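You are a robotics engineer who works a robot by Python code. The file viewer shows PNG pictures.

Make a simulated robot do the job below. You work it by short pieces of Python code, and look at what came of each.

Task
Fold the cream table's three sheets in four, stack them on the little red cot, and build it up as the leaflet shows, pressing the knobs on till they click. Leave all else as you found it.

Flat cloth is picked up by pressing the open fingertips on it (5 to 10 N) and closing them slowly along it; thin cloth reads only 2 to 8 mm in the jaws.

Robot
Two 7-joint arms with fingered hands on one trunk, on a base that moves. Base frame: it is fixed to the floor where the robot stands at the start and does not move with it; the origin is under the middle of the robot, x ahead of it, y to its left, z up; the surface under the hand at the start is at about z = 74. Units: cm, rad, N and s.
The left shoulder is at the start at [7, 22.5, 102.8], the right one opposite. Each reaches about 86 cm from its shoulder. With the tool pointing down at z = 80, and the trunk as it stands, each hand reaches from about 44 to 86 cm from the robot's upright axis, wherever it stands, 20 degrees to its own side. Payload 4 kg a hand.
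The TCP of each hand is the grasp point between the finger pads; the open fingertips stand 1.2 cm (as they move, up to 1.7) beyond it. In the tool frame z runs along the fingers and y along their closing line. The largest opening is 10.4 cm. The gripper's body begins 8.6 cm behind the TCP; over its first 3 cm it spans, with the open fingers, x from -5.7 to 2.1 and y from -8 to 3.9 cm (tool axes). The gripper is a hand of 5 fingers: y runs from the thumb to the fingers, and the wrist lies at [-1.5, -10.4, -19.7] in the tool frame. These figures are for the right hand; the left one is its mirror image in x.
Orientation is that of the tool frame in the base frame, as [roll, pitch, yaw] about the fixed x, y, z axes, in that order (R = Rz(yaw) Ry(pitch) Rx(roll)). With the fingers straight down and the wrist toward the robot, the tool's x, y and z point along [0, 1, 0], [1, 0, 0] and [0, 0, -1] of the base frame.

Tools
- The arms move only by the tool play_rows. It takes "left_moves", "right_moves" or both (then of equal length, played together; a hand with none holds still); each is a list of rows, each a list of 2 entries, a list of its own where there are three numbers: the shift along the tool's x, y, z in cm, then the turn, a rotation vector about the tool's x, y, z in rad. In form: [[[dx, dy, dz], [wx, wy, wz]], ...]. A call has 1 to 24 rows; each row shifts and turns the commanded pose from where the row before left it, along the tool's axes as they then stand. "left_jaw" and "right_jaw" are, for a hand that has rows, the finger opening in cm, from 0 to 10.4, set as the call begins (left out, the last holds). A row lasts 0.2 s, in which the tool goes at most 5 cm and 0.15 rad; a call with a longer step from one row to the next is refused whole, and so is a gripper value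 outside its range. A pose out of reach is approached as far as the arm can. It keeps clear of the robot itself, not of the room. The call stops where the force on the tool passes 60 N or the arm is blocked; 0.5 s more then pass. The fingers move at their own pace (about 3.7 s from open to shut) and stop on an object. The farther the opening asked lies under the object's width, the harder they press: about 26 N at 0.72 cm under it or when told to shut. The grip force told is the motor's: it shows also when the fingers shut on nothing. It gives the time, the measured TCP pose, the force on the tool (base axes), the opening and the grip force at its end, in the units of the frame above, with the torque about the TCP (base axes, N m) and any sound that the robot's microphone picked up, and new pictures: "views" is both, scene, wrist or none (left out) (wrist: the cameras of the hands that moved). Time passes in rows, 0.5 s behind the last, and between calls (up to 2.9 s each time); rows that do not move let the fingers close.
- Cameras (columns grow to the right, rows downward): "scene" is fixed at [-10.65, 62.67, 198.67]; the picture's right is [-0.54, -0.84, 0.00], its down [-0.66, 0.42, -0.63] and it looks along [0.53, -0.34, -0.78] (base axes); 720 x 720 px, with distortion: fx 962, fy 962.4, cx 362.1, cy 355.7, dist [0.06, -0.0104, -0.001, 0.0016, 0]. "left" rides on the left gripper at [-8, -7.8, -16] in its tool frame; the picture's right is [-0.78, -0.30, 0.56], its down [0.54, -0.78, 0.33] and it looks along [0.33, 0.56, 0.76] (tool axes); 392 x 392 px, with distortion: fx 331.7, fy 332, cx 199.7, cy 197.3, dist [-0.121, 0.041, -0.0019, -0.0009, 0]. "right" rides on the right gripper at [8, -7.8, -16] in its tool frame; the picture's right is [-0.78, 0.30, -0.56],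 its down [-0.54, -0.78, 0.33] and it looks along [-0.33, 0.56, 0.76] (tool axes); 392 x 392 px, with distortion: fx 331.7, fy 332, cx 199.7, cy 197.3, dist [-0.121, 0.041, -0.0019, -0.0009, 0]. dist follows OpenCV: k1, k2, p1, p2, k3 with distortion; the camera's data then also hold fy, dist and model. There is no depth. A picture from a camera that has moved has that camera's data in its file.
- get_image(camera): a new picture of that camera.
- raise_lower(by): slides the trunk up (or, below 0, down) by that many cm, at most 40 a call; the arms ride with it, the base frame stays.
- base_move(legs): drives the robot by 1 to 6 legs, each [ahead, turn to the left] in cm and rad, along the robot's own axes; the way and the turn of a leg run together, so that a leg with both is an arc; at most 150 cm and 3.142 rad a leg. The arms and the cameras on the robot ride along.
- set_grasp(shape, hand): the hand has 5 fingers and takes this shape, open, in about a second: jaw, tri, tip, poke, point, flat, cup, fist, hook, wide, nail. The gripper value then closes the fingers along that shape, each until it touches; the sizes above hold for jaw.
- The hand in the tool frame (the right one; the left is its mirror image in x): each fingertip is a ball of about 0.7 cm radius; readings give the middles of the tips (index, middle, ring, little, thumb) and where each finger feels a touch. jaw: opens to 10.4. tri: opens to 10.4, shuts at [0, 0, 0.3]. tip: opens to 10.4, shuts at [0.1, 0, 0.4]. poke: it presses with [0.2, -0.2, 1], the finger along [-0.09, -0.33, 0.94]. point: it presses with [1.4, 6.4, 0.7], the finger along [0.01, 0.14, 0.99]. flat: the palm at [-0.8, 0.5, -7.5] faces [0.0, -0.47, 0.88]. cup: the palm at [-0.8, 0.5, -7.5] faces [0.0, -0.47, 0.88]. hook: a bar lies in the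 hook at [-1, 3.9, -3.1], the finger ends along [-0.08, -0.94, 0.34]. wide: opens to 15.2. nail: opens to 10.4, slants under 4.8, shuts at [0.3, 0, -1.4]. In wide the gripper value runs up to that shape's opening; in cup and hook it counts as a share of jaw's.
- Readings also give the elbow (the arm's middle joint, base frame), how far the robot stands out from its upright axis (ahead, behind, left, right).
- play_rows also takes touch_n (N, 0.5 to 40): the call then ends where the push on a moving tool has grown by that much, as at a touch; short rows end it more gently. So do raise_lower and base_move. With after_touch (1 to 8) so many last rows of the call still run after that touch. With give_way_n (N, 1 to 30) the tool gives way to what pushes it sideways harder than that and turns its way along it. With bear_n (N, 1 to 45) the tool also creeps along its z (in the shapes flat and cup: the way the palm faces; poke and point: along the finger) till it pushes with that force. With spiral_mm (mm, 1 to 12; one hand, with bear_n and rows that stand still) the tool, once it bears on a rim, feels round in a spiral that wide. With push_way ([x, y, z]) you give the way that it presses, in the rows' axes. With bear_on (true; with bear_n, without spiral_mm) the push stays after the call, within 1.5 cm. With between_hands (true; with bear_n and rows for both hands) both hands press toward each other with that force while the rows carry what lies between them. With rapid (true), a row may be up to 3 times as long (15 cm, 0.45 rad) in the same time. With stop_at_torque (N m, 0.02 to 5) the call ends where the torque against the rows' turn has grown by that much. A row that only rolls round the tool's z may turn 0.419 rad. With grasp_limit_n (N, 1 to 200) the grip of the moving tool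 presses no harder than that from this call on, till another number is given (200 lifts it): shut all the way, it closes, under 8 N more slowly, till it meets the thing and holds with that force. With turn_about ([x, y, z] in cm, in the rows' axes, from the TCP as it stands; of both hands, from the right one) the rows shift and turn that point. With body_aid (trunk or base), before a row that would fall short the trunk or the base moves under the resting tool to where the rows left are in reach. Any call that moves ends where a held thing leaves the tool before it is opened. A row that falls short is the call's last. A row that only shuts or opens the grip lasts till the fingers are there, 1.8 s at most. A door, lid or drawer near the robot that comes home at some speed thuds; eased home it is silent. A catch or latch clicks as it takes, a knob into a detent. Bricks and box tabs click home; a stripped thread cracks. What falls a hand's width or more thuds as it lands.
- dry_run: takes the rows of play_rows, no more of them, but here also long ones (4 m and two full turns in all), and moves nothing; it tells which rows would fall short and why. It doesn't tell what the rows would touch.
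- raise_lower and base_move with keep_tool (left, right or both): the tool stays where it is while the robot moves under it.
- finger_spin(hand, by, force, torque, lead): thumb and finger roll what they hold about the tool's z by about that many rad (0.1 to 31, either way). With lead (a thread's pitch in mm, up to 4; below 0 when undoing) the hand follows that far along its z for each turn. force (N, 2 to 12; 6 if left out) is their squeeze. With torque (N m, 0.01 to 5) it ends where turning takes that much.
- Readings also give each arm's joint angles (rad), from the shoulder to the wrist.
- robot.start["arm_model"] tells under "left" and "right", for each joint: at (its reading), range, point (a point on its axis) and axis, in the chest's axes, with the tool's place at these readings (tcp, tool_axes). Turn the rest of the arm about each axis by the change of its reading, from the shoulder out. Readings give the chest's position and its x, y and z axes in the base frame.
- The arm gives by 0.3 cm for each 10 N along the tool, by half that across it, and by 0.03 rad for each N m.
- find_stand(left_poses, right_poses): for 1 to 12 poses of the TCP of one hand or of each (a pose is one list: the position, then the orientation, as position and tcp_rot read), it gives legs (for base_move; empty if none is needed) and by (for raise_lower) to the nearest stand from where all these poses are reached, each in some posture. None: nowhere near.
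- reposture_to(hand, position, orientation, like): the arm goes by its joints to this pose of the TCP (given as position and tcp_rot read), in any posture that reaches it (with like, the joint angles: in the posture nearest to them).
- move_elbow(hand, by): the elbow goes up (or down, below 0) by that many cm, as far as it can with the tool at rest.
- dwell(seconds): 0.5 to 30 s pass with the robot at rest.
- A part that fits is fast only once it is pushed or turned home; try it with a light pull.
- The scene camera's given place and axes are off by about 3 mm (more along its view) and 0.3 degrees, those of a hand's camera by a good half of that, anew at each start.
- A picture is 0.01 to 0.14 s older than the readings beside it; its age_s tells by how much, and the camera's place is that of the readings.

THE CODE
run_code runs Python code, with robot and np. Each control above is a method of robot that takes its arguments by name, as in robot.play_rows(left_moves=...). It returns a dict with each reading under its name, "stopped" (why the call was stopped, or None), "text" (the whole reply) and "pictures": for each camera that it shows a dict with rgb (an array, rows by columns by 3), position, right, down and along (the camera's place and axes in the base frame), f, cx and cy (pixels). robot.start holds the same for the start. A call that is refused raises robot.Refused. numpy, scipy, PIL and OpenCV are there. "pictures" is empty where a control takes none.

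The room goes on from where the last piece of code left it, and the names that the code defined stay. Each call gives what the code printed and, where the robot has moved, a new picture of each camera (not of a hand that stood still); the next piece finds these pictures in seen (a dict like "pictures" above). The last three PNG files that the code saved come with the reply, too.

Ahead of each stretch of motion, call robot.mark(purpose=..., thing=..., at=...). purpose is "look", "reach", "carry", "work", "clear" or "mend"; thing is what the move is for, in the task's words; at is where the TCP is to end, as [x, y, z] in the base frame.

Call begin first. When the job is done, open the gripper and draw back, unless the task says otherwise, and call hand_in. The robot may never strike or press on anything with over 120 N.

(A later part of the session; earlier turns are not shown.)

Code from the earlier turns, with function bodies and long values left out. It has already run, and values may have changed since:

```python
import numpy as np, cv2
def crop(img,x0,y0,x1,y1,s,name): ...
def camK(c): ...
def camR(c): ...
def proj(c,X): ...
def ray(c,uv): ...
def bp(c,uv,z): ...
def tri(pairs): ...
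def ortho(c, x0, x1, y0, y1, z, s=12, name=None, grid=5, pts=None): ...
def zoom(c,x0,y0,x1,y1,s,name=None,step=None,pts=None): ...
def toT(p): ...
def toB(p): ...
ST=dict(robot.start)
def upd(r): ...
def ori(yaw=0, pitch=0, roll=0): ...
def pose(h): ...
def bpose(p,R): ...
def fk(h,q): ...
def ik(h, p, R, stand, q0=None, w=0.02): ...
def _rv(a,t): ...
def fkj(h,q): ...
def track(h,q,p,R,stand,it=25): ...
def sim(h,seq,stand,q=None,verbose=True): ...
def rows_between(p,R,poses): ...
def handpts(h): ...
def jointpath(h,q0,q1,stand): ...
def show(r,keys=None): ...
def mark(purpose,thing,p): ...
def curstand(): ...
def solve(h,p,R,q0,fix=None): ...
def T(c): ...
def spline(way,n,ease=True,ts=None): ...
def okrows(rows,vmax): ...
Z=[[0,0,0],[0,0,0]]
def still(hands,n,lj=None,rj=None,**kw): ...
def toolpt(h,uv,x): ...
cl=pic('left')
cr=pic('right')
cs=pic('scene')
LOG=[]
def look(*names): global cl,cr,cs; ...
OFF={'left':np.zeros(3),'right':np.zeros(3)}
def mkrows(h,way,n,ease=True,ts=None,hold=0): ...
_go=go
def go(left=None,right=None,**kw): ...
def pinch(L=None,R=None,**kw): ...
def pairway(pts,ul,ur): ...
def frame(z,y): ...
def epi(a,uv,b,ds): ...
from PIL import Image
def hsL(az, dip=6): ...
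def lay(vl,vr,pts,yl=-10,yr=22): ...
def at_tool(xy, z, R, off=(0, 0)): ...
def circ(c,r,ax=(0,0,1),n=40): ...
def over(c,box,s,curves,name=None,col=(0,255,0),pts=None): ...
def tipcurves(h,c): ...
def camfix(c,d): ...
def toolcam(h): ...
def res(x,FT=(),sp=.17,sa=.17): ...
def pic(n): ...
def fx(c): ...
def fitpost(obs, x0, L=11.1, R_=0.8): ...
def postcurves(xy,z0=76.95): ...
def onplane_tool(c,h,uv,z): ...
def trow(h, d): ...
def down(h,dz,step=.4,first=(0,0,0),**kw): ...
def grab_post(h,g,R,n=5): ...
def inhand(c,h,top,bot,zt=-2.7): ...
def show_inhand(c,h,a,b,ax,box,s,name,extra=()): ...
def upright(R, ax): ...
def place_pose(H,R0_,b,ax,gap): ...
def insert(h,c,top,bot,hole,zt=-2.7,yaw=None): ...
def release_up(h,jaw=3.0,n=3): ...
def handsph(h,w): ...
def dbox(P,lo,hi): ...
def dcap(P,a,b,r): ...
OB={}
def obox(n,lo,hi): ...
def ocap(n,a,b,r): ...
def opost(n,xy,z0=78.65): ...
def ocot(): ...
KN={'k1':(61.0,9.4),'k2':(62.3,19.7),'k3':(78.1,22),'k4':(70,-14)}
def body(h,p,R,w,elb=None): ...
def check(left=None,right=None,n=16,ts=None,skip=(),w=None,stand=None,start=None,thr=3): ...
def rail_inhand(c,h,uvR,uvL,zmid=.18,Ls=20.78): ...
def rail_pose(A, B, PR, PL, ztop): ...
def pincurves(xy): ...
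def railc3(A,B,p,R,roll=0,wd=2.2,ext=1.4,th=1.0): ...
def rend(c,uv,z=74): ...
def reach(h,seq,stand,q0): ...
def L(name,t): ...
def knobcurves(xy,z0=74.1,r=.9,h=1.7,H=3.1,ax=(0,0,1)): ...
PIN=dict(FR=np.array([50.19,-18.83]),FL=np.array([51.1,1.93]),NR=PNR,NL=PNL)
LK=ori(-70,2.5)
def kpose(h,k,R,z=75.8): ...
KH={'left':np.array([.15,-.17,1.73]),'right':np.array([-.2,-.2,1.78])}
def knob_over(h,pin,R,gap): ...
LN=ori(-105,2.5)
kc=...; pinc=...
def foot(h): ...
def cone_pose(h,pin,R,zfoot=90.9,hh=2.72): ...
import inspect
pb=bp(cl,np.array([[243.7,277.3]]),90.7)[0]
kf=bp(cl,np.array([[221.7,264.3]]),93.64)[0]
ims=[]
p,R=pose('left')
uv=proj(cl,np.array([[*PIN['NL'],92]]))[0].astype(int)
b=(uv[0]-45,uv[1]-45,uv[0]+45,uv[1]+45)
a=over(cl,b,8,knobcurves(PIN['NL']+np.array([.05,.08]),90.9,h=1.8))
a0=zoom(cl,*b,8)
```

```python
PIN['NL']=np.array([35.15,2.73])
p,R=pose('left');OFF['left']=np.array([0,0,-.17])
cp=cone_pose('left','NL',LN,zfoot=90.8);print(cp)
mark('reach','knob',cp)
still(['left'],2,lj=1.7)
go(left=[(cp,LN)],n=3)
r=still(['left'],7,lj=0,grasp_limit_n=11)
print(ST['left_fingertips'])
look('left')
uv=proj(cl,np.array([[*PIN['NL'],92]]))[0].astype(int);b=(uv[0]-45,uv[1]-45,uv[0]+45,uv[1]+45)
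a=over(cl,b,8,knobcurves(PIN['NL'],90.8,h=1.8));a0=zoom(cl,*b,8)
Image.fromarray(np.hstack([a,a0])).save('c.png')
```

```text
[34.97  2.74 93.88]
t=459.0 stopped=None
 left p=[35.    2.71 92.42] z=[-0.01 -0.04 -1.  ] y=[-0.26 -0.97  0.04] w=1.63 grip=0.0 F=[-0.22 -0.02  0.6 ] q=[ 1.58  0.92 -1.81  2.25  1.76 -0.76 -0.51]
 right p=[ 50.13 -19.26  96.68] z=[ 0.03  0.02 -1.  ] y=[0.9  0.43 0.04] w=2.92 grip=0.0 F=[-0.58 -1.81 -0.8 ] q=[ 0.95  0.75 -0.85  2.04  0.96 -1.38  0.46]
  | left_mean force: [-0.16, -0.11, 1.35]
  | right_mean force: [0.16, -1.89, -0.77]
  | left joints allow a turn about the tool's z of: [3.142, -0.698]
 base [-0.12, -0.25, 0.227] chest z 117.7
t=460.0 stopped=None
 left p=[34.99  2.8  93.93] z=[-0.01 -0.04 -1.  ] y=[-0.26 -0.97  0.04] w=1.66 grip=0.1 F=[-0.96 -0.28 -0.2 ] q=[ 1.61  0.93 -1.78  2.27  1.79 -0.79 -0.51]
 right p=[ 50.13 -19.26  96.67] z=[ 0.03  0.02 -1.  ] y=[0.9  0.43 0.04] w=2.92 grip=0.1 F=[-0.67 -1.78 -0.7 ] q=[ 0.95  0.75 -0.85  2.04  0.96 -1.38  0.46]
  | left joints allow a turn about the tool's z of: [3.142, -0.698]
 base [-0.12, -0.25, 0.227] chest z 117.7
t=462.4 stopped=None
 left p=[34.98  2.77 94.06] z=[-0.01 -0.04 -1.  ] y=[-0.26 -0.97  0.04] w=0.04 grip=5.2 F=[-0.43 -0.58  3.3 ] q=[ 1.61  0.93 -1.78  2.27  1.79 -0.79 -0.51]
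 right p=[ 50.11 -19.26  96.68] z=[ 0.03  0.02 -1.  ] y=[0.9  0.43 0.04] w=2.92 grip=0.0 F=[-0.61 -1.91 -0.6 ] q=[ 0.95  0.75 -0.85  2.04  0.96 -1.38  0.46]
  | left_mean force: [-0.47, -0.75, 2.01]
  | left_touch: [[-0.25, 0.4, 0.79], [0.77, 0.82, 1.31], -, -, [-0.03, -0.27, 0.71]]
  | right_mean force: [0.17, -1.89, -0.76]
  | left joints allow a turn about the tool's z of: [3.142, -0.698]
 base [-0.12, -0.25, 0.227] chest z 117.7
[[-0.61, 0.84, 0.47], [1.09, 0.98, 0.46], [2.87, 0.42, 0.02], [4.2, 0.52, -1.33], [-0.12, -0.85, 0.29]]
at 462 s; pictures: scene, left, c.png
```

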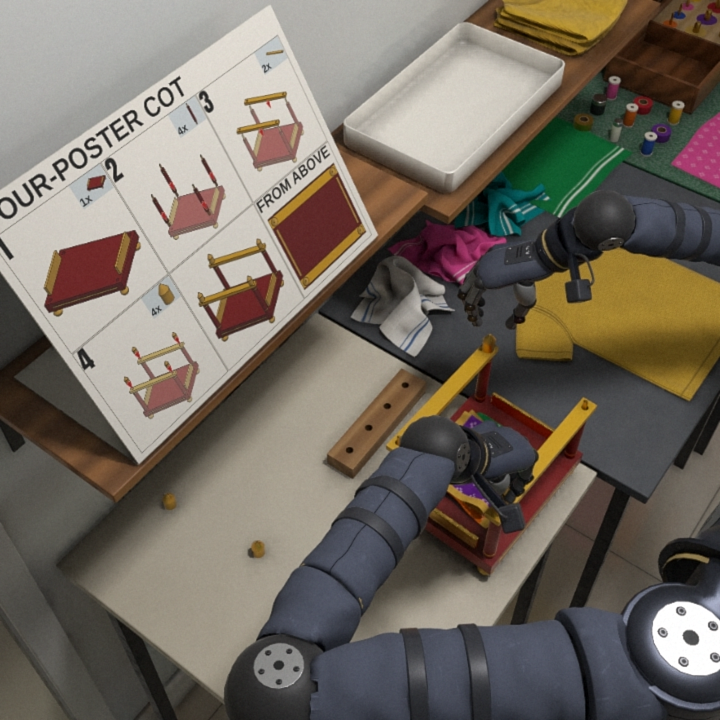

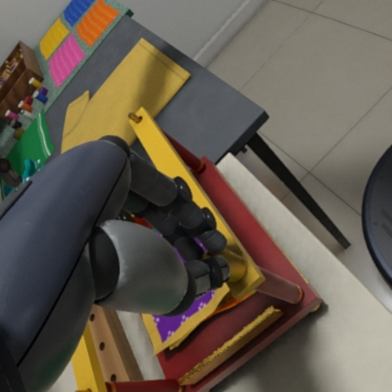

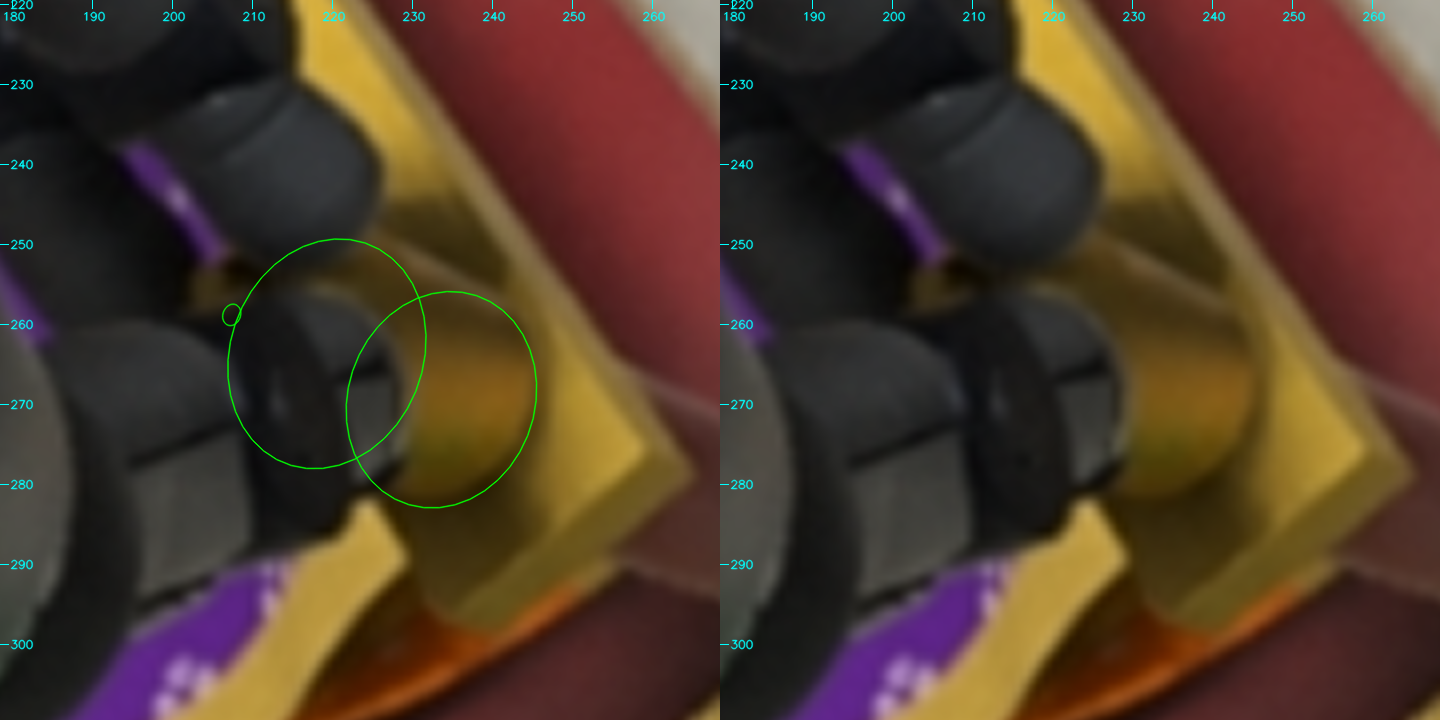

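```python
mark('work','knob',pose('left')[0]+[0,0,-.45])
r=still(['left'],8,bear_n=25)
print(ST['left_fingertips'])
```

```text
t=464.2 stopped=None
 left p=[34.89  2.61 93.57] z=[-0.01 -0.05 -1.  ] y=[-0.26 -0.96  0.05] w=0.33 grip=4.5 F=[-0.64  2.27 23.8 ] q=[ 1.59  0.93 -1.78  2.27  1.77 -0.77 -0.51]
 right p=[ 49.99 -19.24  96.74] z=[ 0.03  0.02 -1.  ] y=[0.9  0.43 0.04] w=2.92 grip=0.0 F=[-0.26 -1.83 -1.1 ] q=[ 0.95  0.75 -0.85  2.04  0.96 -1.37  0.46]
  | left_mean force: [-0.52, 0.94, 19.41]
  | left_touch: [[-0.36, 0.83, 0.83], [0.81, 0.87, 1.1], -, -, [0.03, -0.28, 0.46]]
  | right_mean force: [0.2, -1.71, -0.95]
  | left joints allow a turn about the tool's z of: [3.142, -0.698]
  | heard: snap
 base [-0.12, -0.25, 0.227] chest z 117.7
[[-0.55, 0.88, 0.38], [1.17, 1.1, 0.53], [2.87, 0.42, 0.02], [4.2, 0.52, -1.33], [-0.13, -0.63, 0.15]]
at 464 s; pictures: scene, left
```

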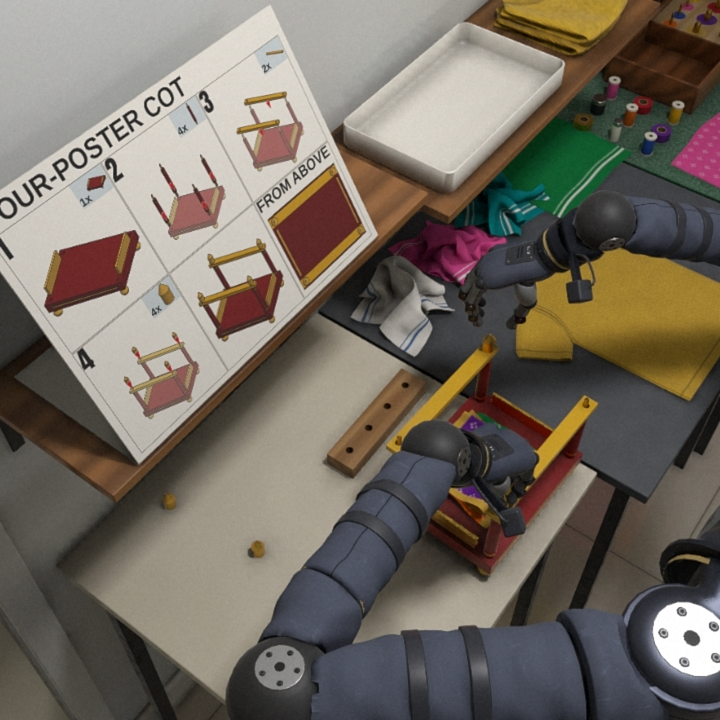

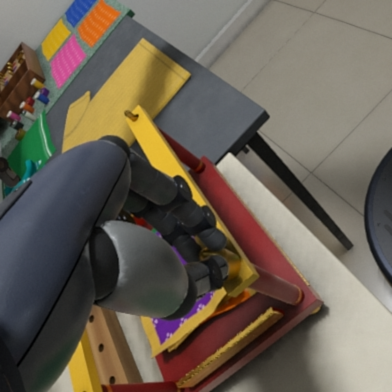

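```python
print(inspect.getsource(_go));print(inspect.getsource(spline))
print(KN, OB.keys())
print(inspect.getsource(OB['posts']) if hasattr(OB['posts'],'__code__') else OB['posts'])
pl,Rl=pose('left');pr,Rr=pose('right')
LK=ori(-55,2.5)
g2=kpose('left','k2',LK) if 'k2' in KN else None
print(g2)
```

```text
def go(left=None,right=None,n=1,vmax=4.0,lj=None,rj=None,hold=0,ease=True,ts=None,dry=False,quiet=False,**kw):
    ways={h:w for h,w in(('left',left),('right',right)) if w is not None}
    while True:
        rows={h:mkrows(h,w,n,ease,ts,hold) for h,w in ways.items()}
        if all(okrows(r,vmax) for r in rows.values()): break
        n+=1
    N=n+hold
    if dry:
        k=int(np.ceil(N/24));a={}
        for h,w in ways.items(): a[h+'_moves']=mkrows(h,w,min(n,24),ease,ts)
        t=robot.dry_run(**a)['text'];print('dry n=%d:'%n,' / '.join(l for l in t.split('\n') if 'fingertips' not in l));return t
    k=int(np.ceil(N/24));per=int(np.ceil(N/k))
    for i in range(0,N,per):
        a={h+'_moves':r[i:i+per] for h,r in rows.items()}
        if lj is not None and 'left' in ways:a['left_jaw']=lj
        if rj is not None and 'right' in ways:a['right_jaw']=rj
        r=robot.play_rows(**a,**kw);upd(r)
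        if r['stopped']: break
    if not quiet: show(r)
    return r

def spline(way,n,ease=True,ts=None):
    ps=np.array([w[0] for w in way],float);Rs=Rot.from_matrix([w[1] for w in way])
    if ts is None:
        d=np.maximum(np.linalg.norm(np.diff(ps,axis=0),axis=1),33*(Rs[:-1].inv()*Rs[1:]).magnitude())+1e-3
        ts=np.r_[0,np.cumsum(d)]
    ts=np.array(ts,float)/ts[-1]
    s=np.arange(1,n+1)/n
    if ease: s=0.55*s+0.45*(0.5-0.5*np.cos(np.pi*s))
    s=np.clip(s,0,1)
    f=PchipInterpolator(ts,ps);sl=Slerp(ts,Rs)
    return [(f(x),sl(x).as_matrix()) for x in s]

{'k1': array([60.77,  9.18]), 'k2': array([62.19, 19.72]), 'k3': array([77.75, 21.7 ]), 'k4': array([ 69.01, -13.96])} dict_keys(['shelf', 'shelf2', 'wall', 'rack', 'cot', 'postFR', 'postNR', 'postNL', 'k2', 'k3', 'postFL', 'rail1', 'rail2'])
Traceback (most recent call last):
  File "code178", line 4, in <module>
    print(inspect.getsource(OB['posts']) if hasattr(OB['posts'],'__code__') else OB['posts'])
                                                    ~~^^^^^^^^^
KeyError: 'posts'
at 464 s; pictures: none, as the robot has not moved
```

```python
def knobob(xy,z0=90.7,z1=93.8,r=.9):
    def f(P):
        dr=np.linalg.norm(P[:,:2]-np.array(xy),axis=1)-r;dz=np.maximum(z0-P[:,2],P[:,2]-z1)
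        return np.hypot(np.maximum(dr,0),np.maximum(dz,0))+np.minimum(np.maximum(dr,dz),0)
    return f
OB['kFR']=knobob(PIN['FR']);OB['kNL']=knobob(PIN['NL'])
pl,Rl=pose('left');pr,Rr=pose('right')
for yaw in (-40,-55,-70):
    LK=ori(yaw,2.5)
    g2=kpose('left','k2',LK)
    wl=[(pl+[.3,.3,3.2],LN),(np.array([47,13.5,96.]),ori((yaw-105)/2,2.5)),(g2+[-1,-.7,8.5],ori(yaw-3,2.5)),(g2+[0,0,4.2],LK)]
    wr=[(pr+[-.3,-2,1.5],Rr),(pr+[-.6,-7,3],Rr),(pr+[-.9,-11,4],Rr),(np.array([49,-32,101.]),Rr)]
    print(yaw)
    e=check(wl,wr,n=24,w={'left':3.2},thr=4)
    e=check([(g2,LK)],None,n=4,start=e,w={'left':3.2},thr=4)
    ko=knob_over('left','NR',LK,1.8)
    e=check([(g2+[-.5,-.5,6],LK),(np.array([52,9,97.5]),LK),(ko+[3,4,2],LK),(ko,LK)],None,n=24,start=e,w={'left':1},thr=4,skip=('k2',))
    e=check([(ko-[0,0,2.9],LK)],None,n=4,start=e,w={'left':1.7},thr=4,skip=('k2',));print(e['left'][2])
```

```text
-40
clear: {'l:kNL': (0.9, 'thumb', 0), 'r:kFR': (2.3, 'finger', 0), 'l:k2': (2.5, 'thumb', 23), 'l:rail2': (2.6, 'thumb', 0), 'l:postNL': (2.8, 'thumb', 0), 'hands': (14.2, 'palm/camera', 1)} err {'left': np.float64(0.0), 'right': np.float64(0.0)} margin {'left': np.float64(0.23), 'right': np.float64(0.46)}
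clear: {'l:k2': (0.8, 'thumb', 3), 'hands': (46.2, 'camera/finger', 0)} err {'left': np.float64(0.0), 'right': np.float64(0.0)} margin {'left': np.float64(0.99), 'right': np.float64(0.55)}
clear: {'l:postNR': (2.7, 'thumb', 23), 'l:rail2': (3.1, 'finger', 23), 'hands': (11.5, 'palm/camera', 23)} err {'left': np.float64(0.0), 'right': np.float64(0.0)} margin {'left': np.float64(0.26), 'right': np.float64(0.55)}
clear: {'l:rail2': (0.4, 'finger', 3), 'l:postNR': (0.7, 'thumb', 3), 'hands': (11.8, 'palm/camera', 0)} err {'left': np.float64(0.0), 'right': np.float64(0.0)} margin {'left': np.float64(0.42), 'right': np.float64(0.55)}
[ 1.51  0.05 -1.72  2.08  0.75 -1.43  1.57]
-55
clear: {'l:kNL': (0.8, 'thumb', 0), 'r:kFR': (2.3, 'finger', 0), 'l:k2': (2.5, 'thumb', 23), 'l:rail2': (2.5, 'thumb', 0), 'l:postNL': (2.7, 'thumb', 0), 'hands': (14.2, 'palm/camera', 1)} err {'left': np.float64(0.0), 'right': np.float64(0.0)} margin {'left': np.float64(0.24), 'right': np.float64(0.46)}
clear: {'l:k2': (0.8, 'thumb', 3), 'hands': (48.7, 'palm/finger', 0)} err {'left': np.float64(0.0), 'right': np.float64(0.0)} margin {'left': np.float64(1.12), 'right': np.float64(0.55)}
clear: {'l:postNR': (2.7, 'thumb', 23), 'l:rail2': (3.0, 'finger', 23), 'hands': (11.6, 'palm/camera', 23)} err {'left': np.float64(0.0), 'right': np.float64(0.0)} margin {'left': np.float64(0.3), 'right': np.float64(0.55)}
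clear: {'l:rail2': (0.3, 'finger', 3), 'l:postNR': (0.7, 'thumb', 3), 'hands': (12.0, 'palm/camera', 0)} err {'left': np.float64(0.0), 'right': np.float64(0.0)} margin {'left': np.float64(0.41), 'right': np.float64(0.55)}
[ 1.39  0.15 -1.63  2.09  0.74 -1.3   1.2 ]
-70
clear: {'l:kNL': (0.8, 'thumb', 0), 'l:shelf': (2.1, 'wrist', 16), 'r:kFR': (2.3, 'finger', 0), 'l:k2': (2.5, 'thumb', 23), 'l:rail2': (2.5, 'thumb', 0), 'l:postNL': (2.7, 'thumb', 0), 'hands': (14.2, 'palm/camera', 1)} err {'left': np.float64(0.0), 'right': np.float64(0.0)} margin {'left': np.float64(0.24), 'right': np.float64(0.46)}
clear: {'l:k2': (0.8, 'thumb', 3), 'hands': (48.5, 'palm/finger', 0)} err {'left': np.float64(0.0), 'right': np.float64(0.0)} margin {'left': np.float64(0.95), 'right': np.float64(0.55)}
clear: {'l:shelf': (2.3, 'wrist', 6), 'l:postNR': (2.7, 'thumb', 23), 'l:rail2': (3.0, 'thumb', 23), 'hands': (11.7, 'palm/camera', 23)} err {'left': np.float64(0.0), 'right': np.float64(0.0)} margin {'left': np.float64(0.37), 'right': np.float64(0.55)}
clear: {'l:rail2': (0.2, 'thumb', 3), 'l:postNR': (0.6, 'thumb', 3), 'hands': (12.1, 'palm/camera', 0)} err {'left': np.float64(0.0), 'right': np.float64(0.0)} margin {'left': np.float64(0.44), 'right': np.float64(0.55)}
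[ 1.29  0.21 -1.53  2.06  0.84 -1.18  0.81]
at 464 s; pictures: none, as the robot has not moved
```

```python
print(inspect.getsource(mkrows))
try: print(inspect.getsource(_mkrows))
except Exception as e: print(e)
t=robot.dry_run(left_moves=[Z])['text'];print(t)
```

```text
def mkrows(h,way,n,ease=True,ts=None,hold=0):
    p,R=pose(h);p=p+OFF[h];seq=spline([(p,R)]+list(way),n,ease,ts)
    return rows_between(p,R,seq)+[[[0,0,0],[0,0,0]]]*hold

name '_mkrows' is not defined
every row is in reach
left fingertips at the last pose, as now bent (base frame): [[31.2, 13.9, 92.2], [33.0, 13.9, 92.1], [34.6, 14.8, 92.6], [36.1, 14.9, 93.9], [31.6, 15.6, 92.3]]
at 464 s; pictures: scene
```

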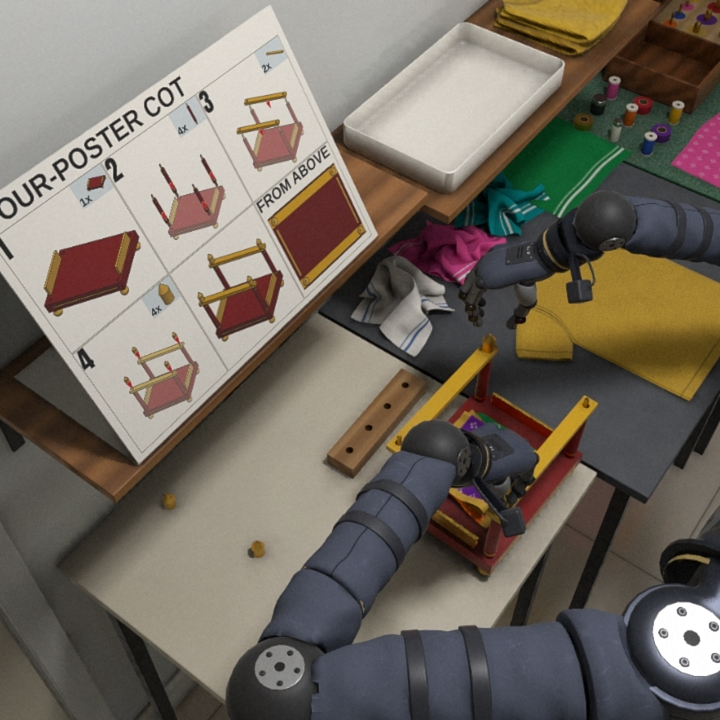

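```python
import re,json
def cmdoff(h):
    t=robot.dry_run(**{h+'_moves':[Z]})['text']
    l=[x for x in t.split('\n') if 'fingertips' in x][0]
    T=np.array([toT(x) for x in json.loads(l[l.index('[['):])])
    p,R=pose(h);M=p+np.array(ST[h+'_fingertips'])@R.T
    return (T-M).mean(0)
o=cmdoff('left');print(o,cmdoff('right'))
OFF['left']=o
LK=ori(-55,2.5);g2=kpose('left','k2',LK);yaw=-55
wl=[(pl+[.1,.1,3.6],LN),(np.array([47,13.5,96.]),ori((yaw-105)/2,2.5)),(g2+[-1,-.7,8.5],ori(yaw-3,2.5)),(g2+[0,0,4.4],LK)]
wr=[(pr+[-.3,-2,1.5],Rr),(pr+[-.6,-7,3],Rr),(pr+[-.9,-11,4],Rr),(np.array([49,-32,101.]),Rr)]
mark('reach','knob',g2+[0,0,4.4])
ts=[0,8,26,46,53]
check(wl,wr,n=20,ts=ts,w={'left':3.2},thr=4)
go(wl,wr,n=18,ts=ts,dry=True)
```

```text
[ 0.08  0.13 -1.03] [ 0.1  -0.03 -0.14]
clear: {'l:kNL': (0.6, 'thumb', 0), 'l:rail2': (2.1, 'thumb', 0), 'l:postNL': (2.4, 'thumb', 0), 'r:kFR': (2.4, 'finger', 0), 'l:k2': (2.7, 'thumb', 19), 'hands': (14.8, 'palm/camera', 0)} err {'left': np.float64(0.0), 'right': np.float64(0.0)} margin {'left': np.float64(0.23), 'right': np.float64(0.46)}
dry n=20: every row is in reach
at 464 s; pictures: scene
```

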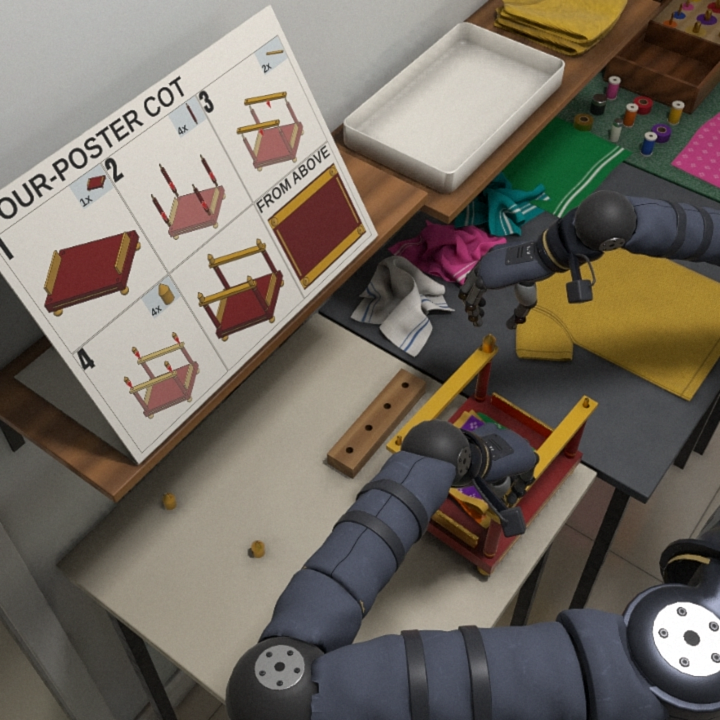

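```python
r=go(wl,wr,n=20,ts=ts,lj=3.2)
look()
uv=proj(cl,np.array([[*KN['k2'],75.5]]))[0].astype(int);b=(uv[0]-35,uv[1]-35,uv[0]+35,uv[1]+35)
a=over(cl,b,10,knobcurves(KN['k2'],74.1,h=1.8));a0=zoom(cl,*b,10)
Image.fromarray(np.hstack([a,a0])).save('c.png')
print(ST['left_fingertips'],g2)
```

```text
t=468.7 stopped=None
 left p=[62.06 19.75 80.26] z=[ 0.02 -0.03 -1.  ] y=[ 0.57 -0.82  0.03] w=3.18 grip=0.0 F=[0.26 0.12 2.2 ] q=[ 1.34  0.97 -1.8   1.43  1.92 -0.53 -0.64]
 right p=[ 49.12 -32.04 100.97] z=[ 0.03  0.02 -1.  ] y=[0.9  0.43 0.04] w=2.92 grip=0.1 F=[-0.62 -1.37 -0.2 ] q=[ 0.92  1.04 -0.66  1.97  1.28 -1.31  0.16]
  | left joints allow a turn about the tool's z of: [1.745, 0.0]
  | right joints allow a turn about the tool's z of: [2.793, -3.142]
 base [-0.12, -0.25, 0.227] chest z 117.6
[[-0.58, 2.29, 0.41], [1.04, 2.23, 0.45], [2.79, 2.28, -0.04], [4.39, 2.52, -1.2], [0.0, -2.42, 0.28]] [62.12 19.69 75.8 ]
at 469 s; pictures: scene, right, left, c.png
```

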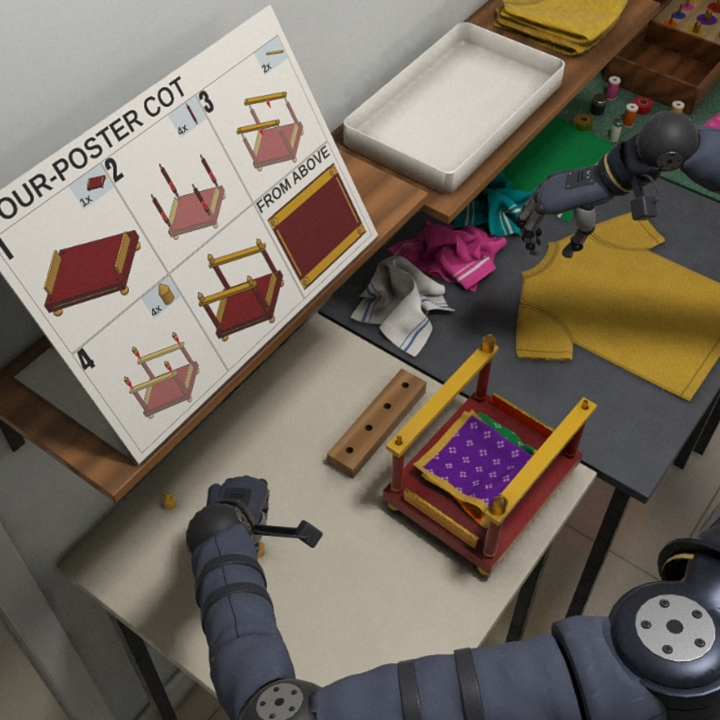

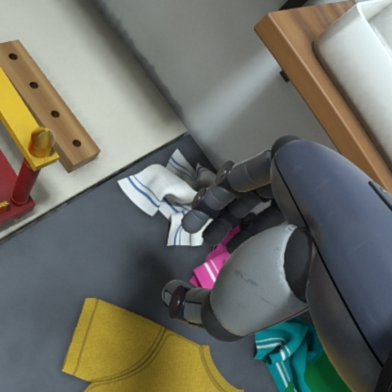

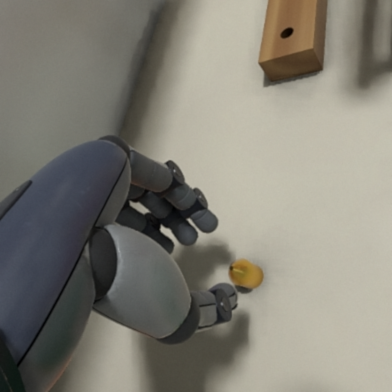

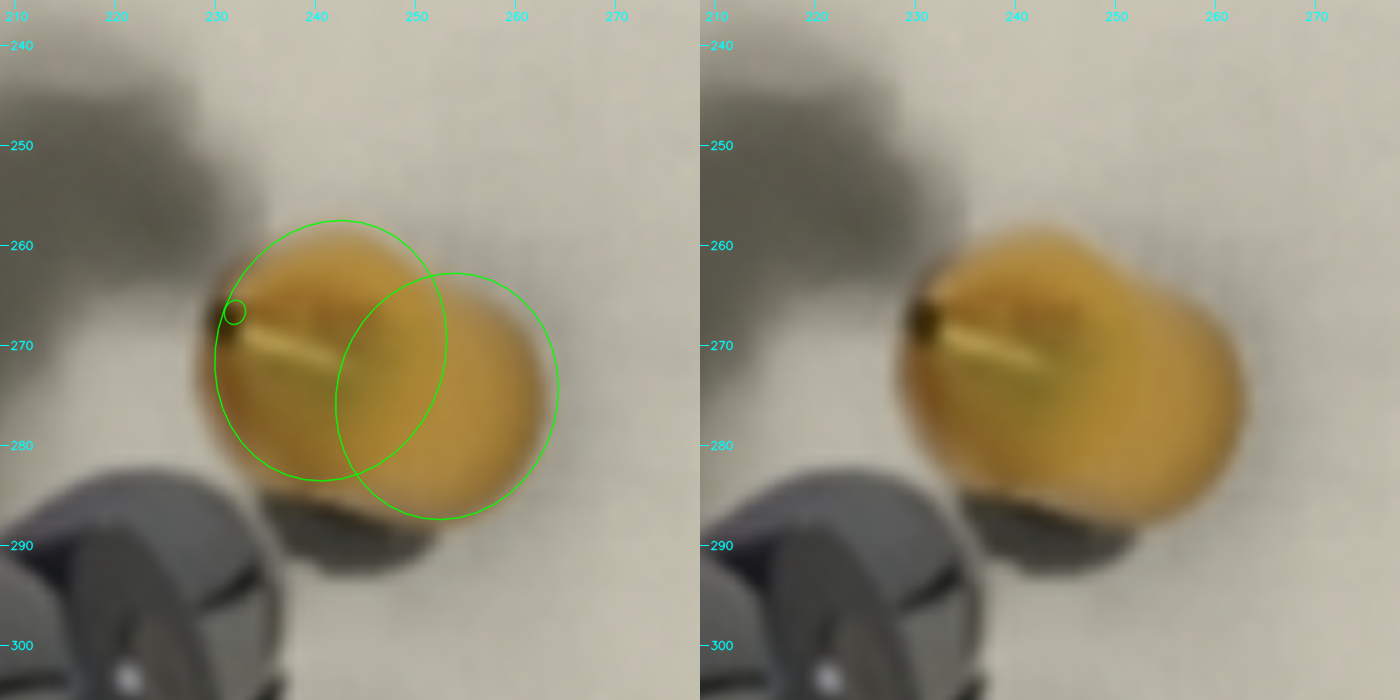

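```python
uv=proj(cl,np.array([[*KN['k2'],75.0]]))[0]+[-1.2,1.0]
KN['k2']=bp(cl,np.array([uv]),75.0)[0][:2];print(KN['k2'])
g2=kpose('left','k2',LK)
mark('reach','knob',g2)
go(left=[(g2,LK)],n=5)
print(pose('left')[0]-g2)
r=still(['left'],8,lj=0,grasp_limit_n=7)
print(ST['left_fingertips'])
look('left')
uv=proj(cl,np.array([[*KN['k2'],75.5]]))[0].astype(int);b=(uv[0]-35,uv[1]-35,uv[0]+35,uv[1]+35)
a=over(cl,b,10,kc('left'));a0=zoom(cl,*b,10)
Image.fromarray(np.hstack([a,a0])).save('c.png');print(foot('left'))
```

```text
[62.27 19.8 ]
t=470.0 stopped=None
 left p=[62.24 19.75 75.87] z=[ 0.03 -0.04 -1.  ] y=[ 0.57 -0.82  0.04] w=3.18 grip=0.1 F=[ 0.5  -0.08  1.3 ] q=[ 1.22  0.92 -1.75  1.33  1.97 -0.48 -0.75]
 right p=[ 49.13 -32.02 100.95] z=[ 0.03  0.02 -1.  ] y=[0.9  0.43 0.04] w=2.92 grip=0.1 F=[-0.44 -1.44 -0.2 ] q=[ 0.92  1.04 -0.66  1.97  1.28 -1.31  0.16]
  | left joints allow a turn about the tool's z of: [1.222, 0.0]
 base [-0.12, -0.25, 0.227] chest z 117.6
[ 0.04 -0.02  0.07]
t=472.8 stopped=None
 left p=[62.24 19.76 75.87] z=[ 0.03 -0.03 -1.  ] y=[ 0.57 -0.82  0.04] w=0.93 grip=7.4 F=[-0.05 -0.41  1.  ] q=[ 1.22  0.92 -1.74  1.33  1.97 -0.48 -0.75]
 right p=[ 49.12 -32.02 100.95] z=[ 0.03  0.02 -1.  ] y=[0.9  0.43 0.04] w=2.92 grip=0.1 F=[-0.44 -1.44 -0.2 ] q=[ 0.92  1.04 -0.66  1.97  1.28 -1.31  0.16]
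  | left_mean force: [0.25, -0.15, 1.21]
  | left_touch: [[-0.41, 0.85, 0.26], [0.64, 0.59, 0.32], -, -, [0.06, -0.89, 0.32]]
  | right_mean force: [-0.02, -1.5, -0.23]
  | left joints allow a turn about the tool's z of: [1.222, 0.0]
 base [-0.12, -0.25, 0.227] chest z 117.6
[[-0.72, 1.21, 0.4], [1.06, 0.99, 0.36], [2.73, 0.51, -0.1], [4.3, 0.69, -1.14], [0.07, -1.42, 0.28]]
[62.31 19.92 74.13]
at 473 s; pictures: scene, left, c.png
```

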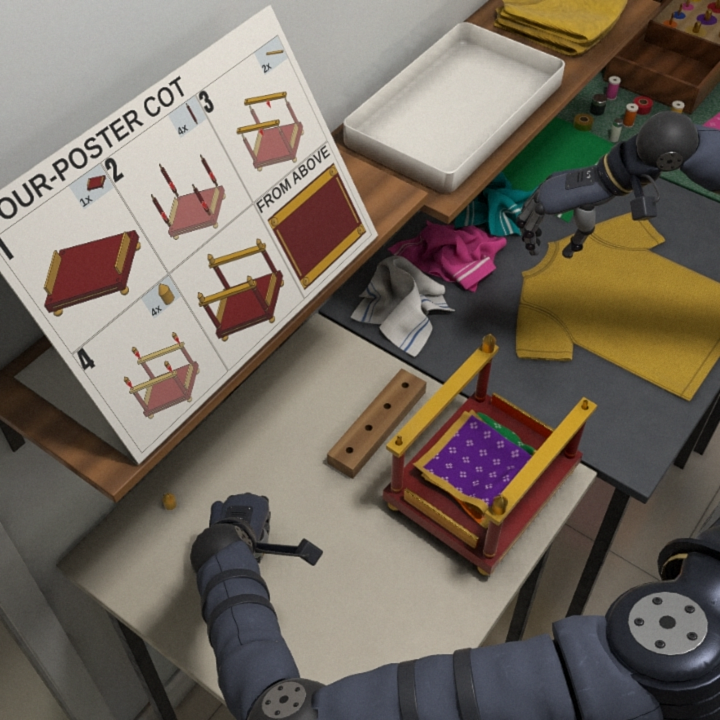

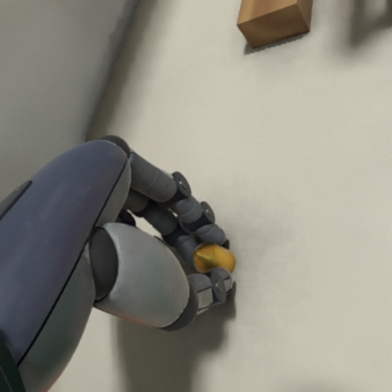

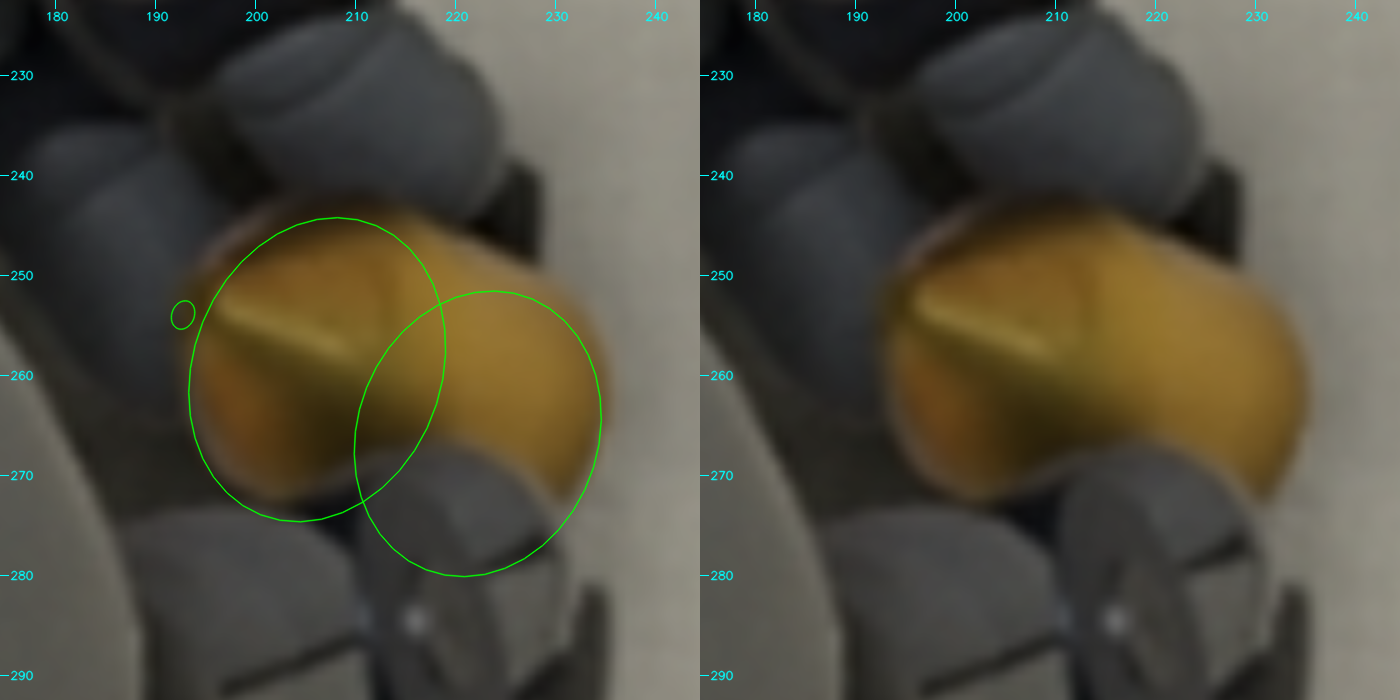

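```python
def fixKH(h,c,duv):
    p,R=pose(h);f=foot(h);uv=proj(c,np.array([f]))[0]+duv
    X=bp(c,np.array([uv]),f[2])[0];KH[h]=R.T@(X-p);print('KH',KH[h])
fixKH('left',cl,[.5,-2.1])
del OB['k2']
ko=knob_over('left','NR',LK,1.8);g=pose('left')[0]
wl=[(g+[-.4,-.3,5],LK),(np.array([55,12.5,94.5]),LK),(np.array([46,-1,98.5]),LK),(ko+[1.3,1.8,1.6],LK),(ko,LK)]
ts=[0,7,24,41,62,69]
check(wl,None,n=24,ts=ts,w={'left':1},thr=5)
mark('carry','knob',ko)
r=go(wl,None,n=22,ts=ts,lj=0,grasp_limit_n=10)
look()
uv=proj(cl,np.array([[*PIN['NR'],92.5]]))[0].astype(int);b=(uv[0]-45,uv[1]-40,uv[0]+35,uv[1]+40)
a=over(cl,b,9,kc('left')+pinc('NR'));a0=zoom(cl,*b,9)
Image.fromarray(np.hstack([a,a0])).save('c.png');print(foot('left'),PIN['NR'],ST['left_fingertips'])
```

```text
KH [ 0.07 -0.06  1.73]
clear: {'l:postNR': (2.8, 'thumb', 23), 'l:rail2': (3.0, 'finger', 23), 'hands': (11.4, 'palm/camera', 21)} err {'left': np.float64(0.0), 'right': np.float64(0.0)} margin {'left': np.float64(0.3), 'right': np.float64(0.55)}
t=477.8 stopped=None
 left p=[ 34.2  -18.22  95.44] z=[ 0.03 -0.03 -1.  ] y=[ 0.57 -0.82  0.04] w=1.00 grip=10.1 F=[ 1.04  0.78 -0.1 ] q=[ 1.68  0.12 -1.76  2.11  0.89 -1.15  1.37]
 right p=[ 49.12 -32.06 100.92] z=[ 0.03  0.02 -1.  ] y=[0.9  0.43 0.04] w=2.92 grip=0.1 F=[-1.21 -0.08 -1.3 ] q=[ 0.93  1.05 -0.67  1.97  1.28 -1.3   0.16]
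  | left_touch: [[-0.44, 0.94, 0.35], [0.71, 0.66, 0.25], -, -, [-0.07, -0.82, 0.16]]
  | left joints allow a turn about the tool's z of: [3.142, -1.745]
 base [-0.12, -0.25, 0.227] chest z 117.7
[ 34.26 -18.19  93.7 ] [ 34.17 -18.04] [[-0.63, 1.33, 0.41], [1.06, 0.99, 0.36], [2.73, 0.51, -0.1], [4.3, 0.69, -1.14], [-0.05, -1.34, 0.24]]
at 478 s; pictures: scene, left, c.png
```

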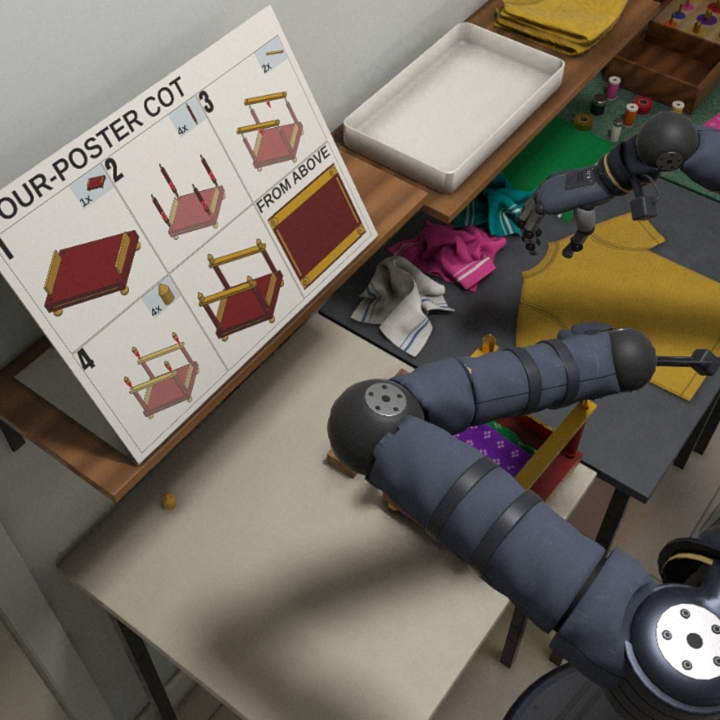

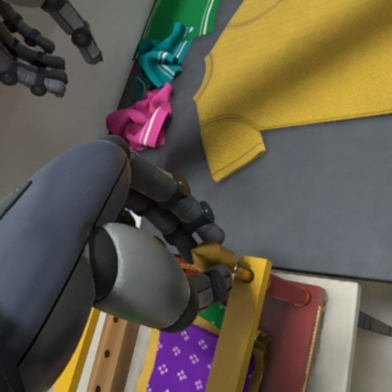

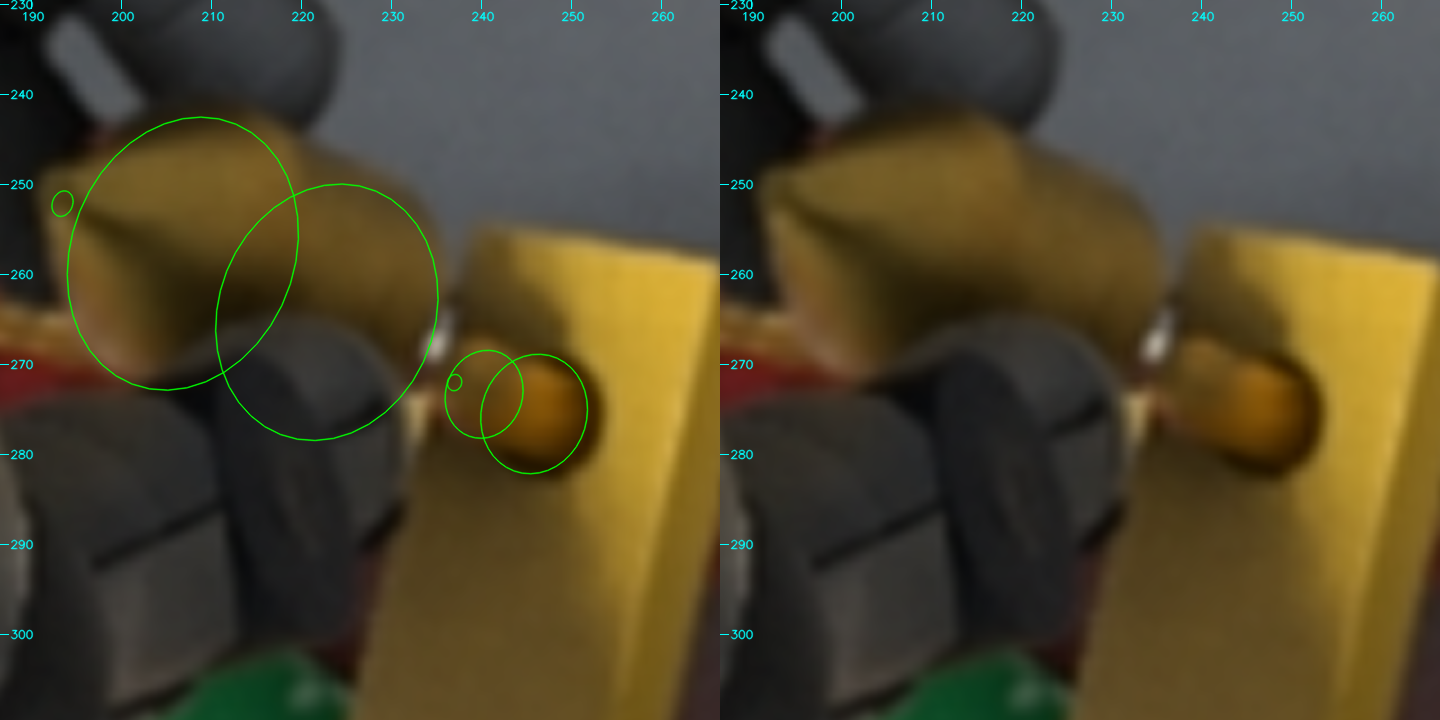

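```python
fixKH('left',cl,[.3,-1.2])
uv=proj(cl,np.array([[*PIN['NR'],91.5]]))[0]+[-.2,-.5]
PIN['NR']=bp(cl,np.array([uv]),91.5)[0][:2]
d=PIN['NR']-foot('left')[:2];print(PIN['NR'],foot('left'),d)
p,R=pose('left')
mark('carry','knob',p+[*d,-2.9])
r=down('left',2.55,.33,first=(*d,-.6),touch_n=5)
print(foot('left'))
look('left','scene')
uv=proj(cl,np.array([[*PIN['NR'],92]]))[0].astype(int);b=(uv[0]-45,uv[1]-45,uv[0]+45,uv[1]+45)
a=over(cl,b,8,knobcurves(PIN['NR'],90.8,h=1.8));a0=zoom(cl,*b,8)
Image.fromarray(np.hstack([a,a0])).save('c.png')
```

```text
KH [ 0.02 -0.01  1.74]
[ 34.19 -18.07] [ 34.26 -18.27  93.7 ] [-0.07  0.2 ]
t=480.5 stopped=stopped in row 9 (left hand): the force on the tool changed by as much as was asked; the commanded pose now lies on the row's line, as far along as the tool got
 left p=[ 34.13 -18.03  92.54] z=[ 0.03 -0.03 -1.  ] y=[ 0.57 -0.82  0.04] w=1.00 grip=10.3 F=[0.29 0.21 3.5 ] q=[ 1.62  0.12 -1.81  2.1   0.8  -1.14  1.39]
 right p=[ 49.1  -32.04 100.92] z=[ 0.03  0.02 -1.  ] y=[0.9  0.43 0.04] w=2.92 grip=0.0 F=[-0.88  0.22 -1.5 ] q=[ 0.93  1.05 -0.67  1.97  1.29 -1.3   0.16]
  | left_touch: [[-0.41, 0.87, 0.34], [0.81, 0.59, 0.44], -, -, [-0.01, -0.83, 0.18]]
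  | left joints allow a turn about the tool's z of: [0.698, -1.745]
  | stopped in row 9 (left hand): the force on the tool changed by as much as was asked; the commanded pose now lies on the row's line, as far along as the tool got
 base [-0.12, -0.25, 0.227] chest z 117.7
[[-0.63, 1.17, 0.36], [1.11, 0.94, 0.41], [2.73, 0.51, -0.1], [4.3, 0.69, -1.14], [-0.05, -1.36, 0.18]]
[ 34.19 -18.07  90.8 ]
at 480 s; pictures: scene, left, c.png
```

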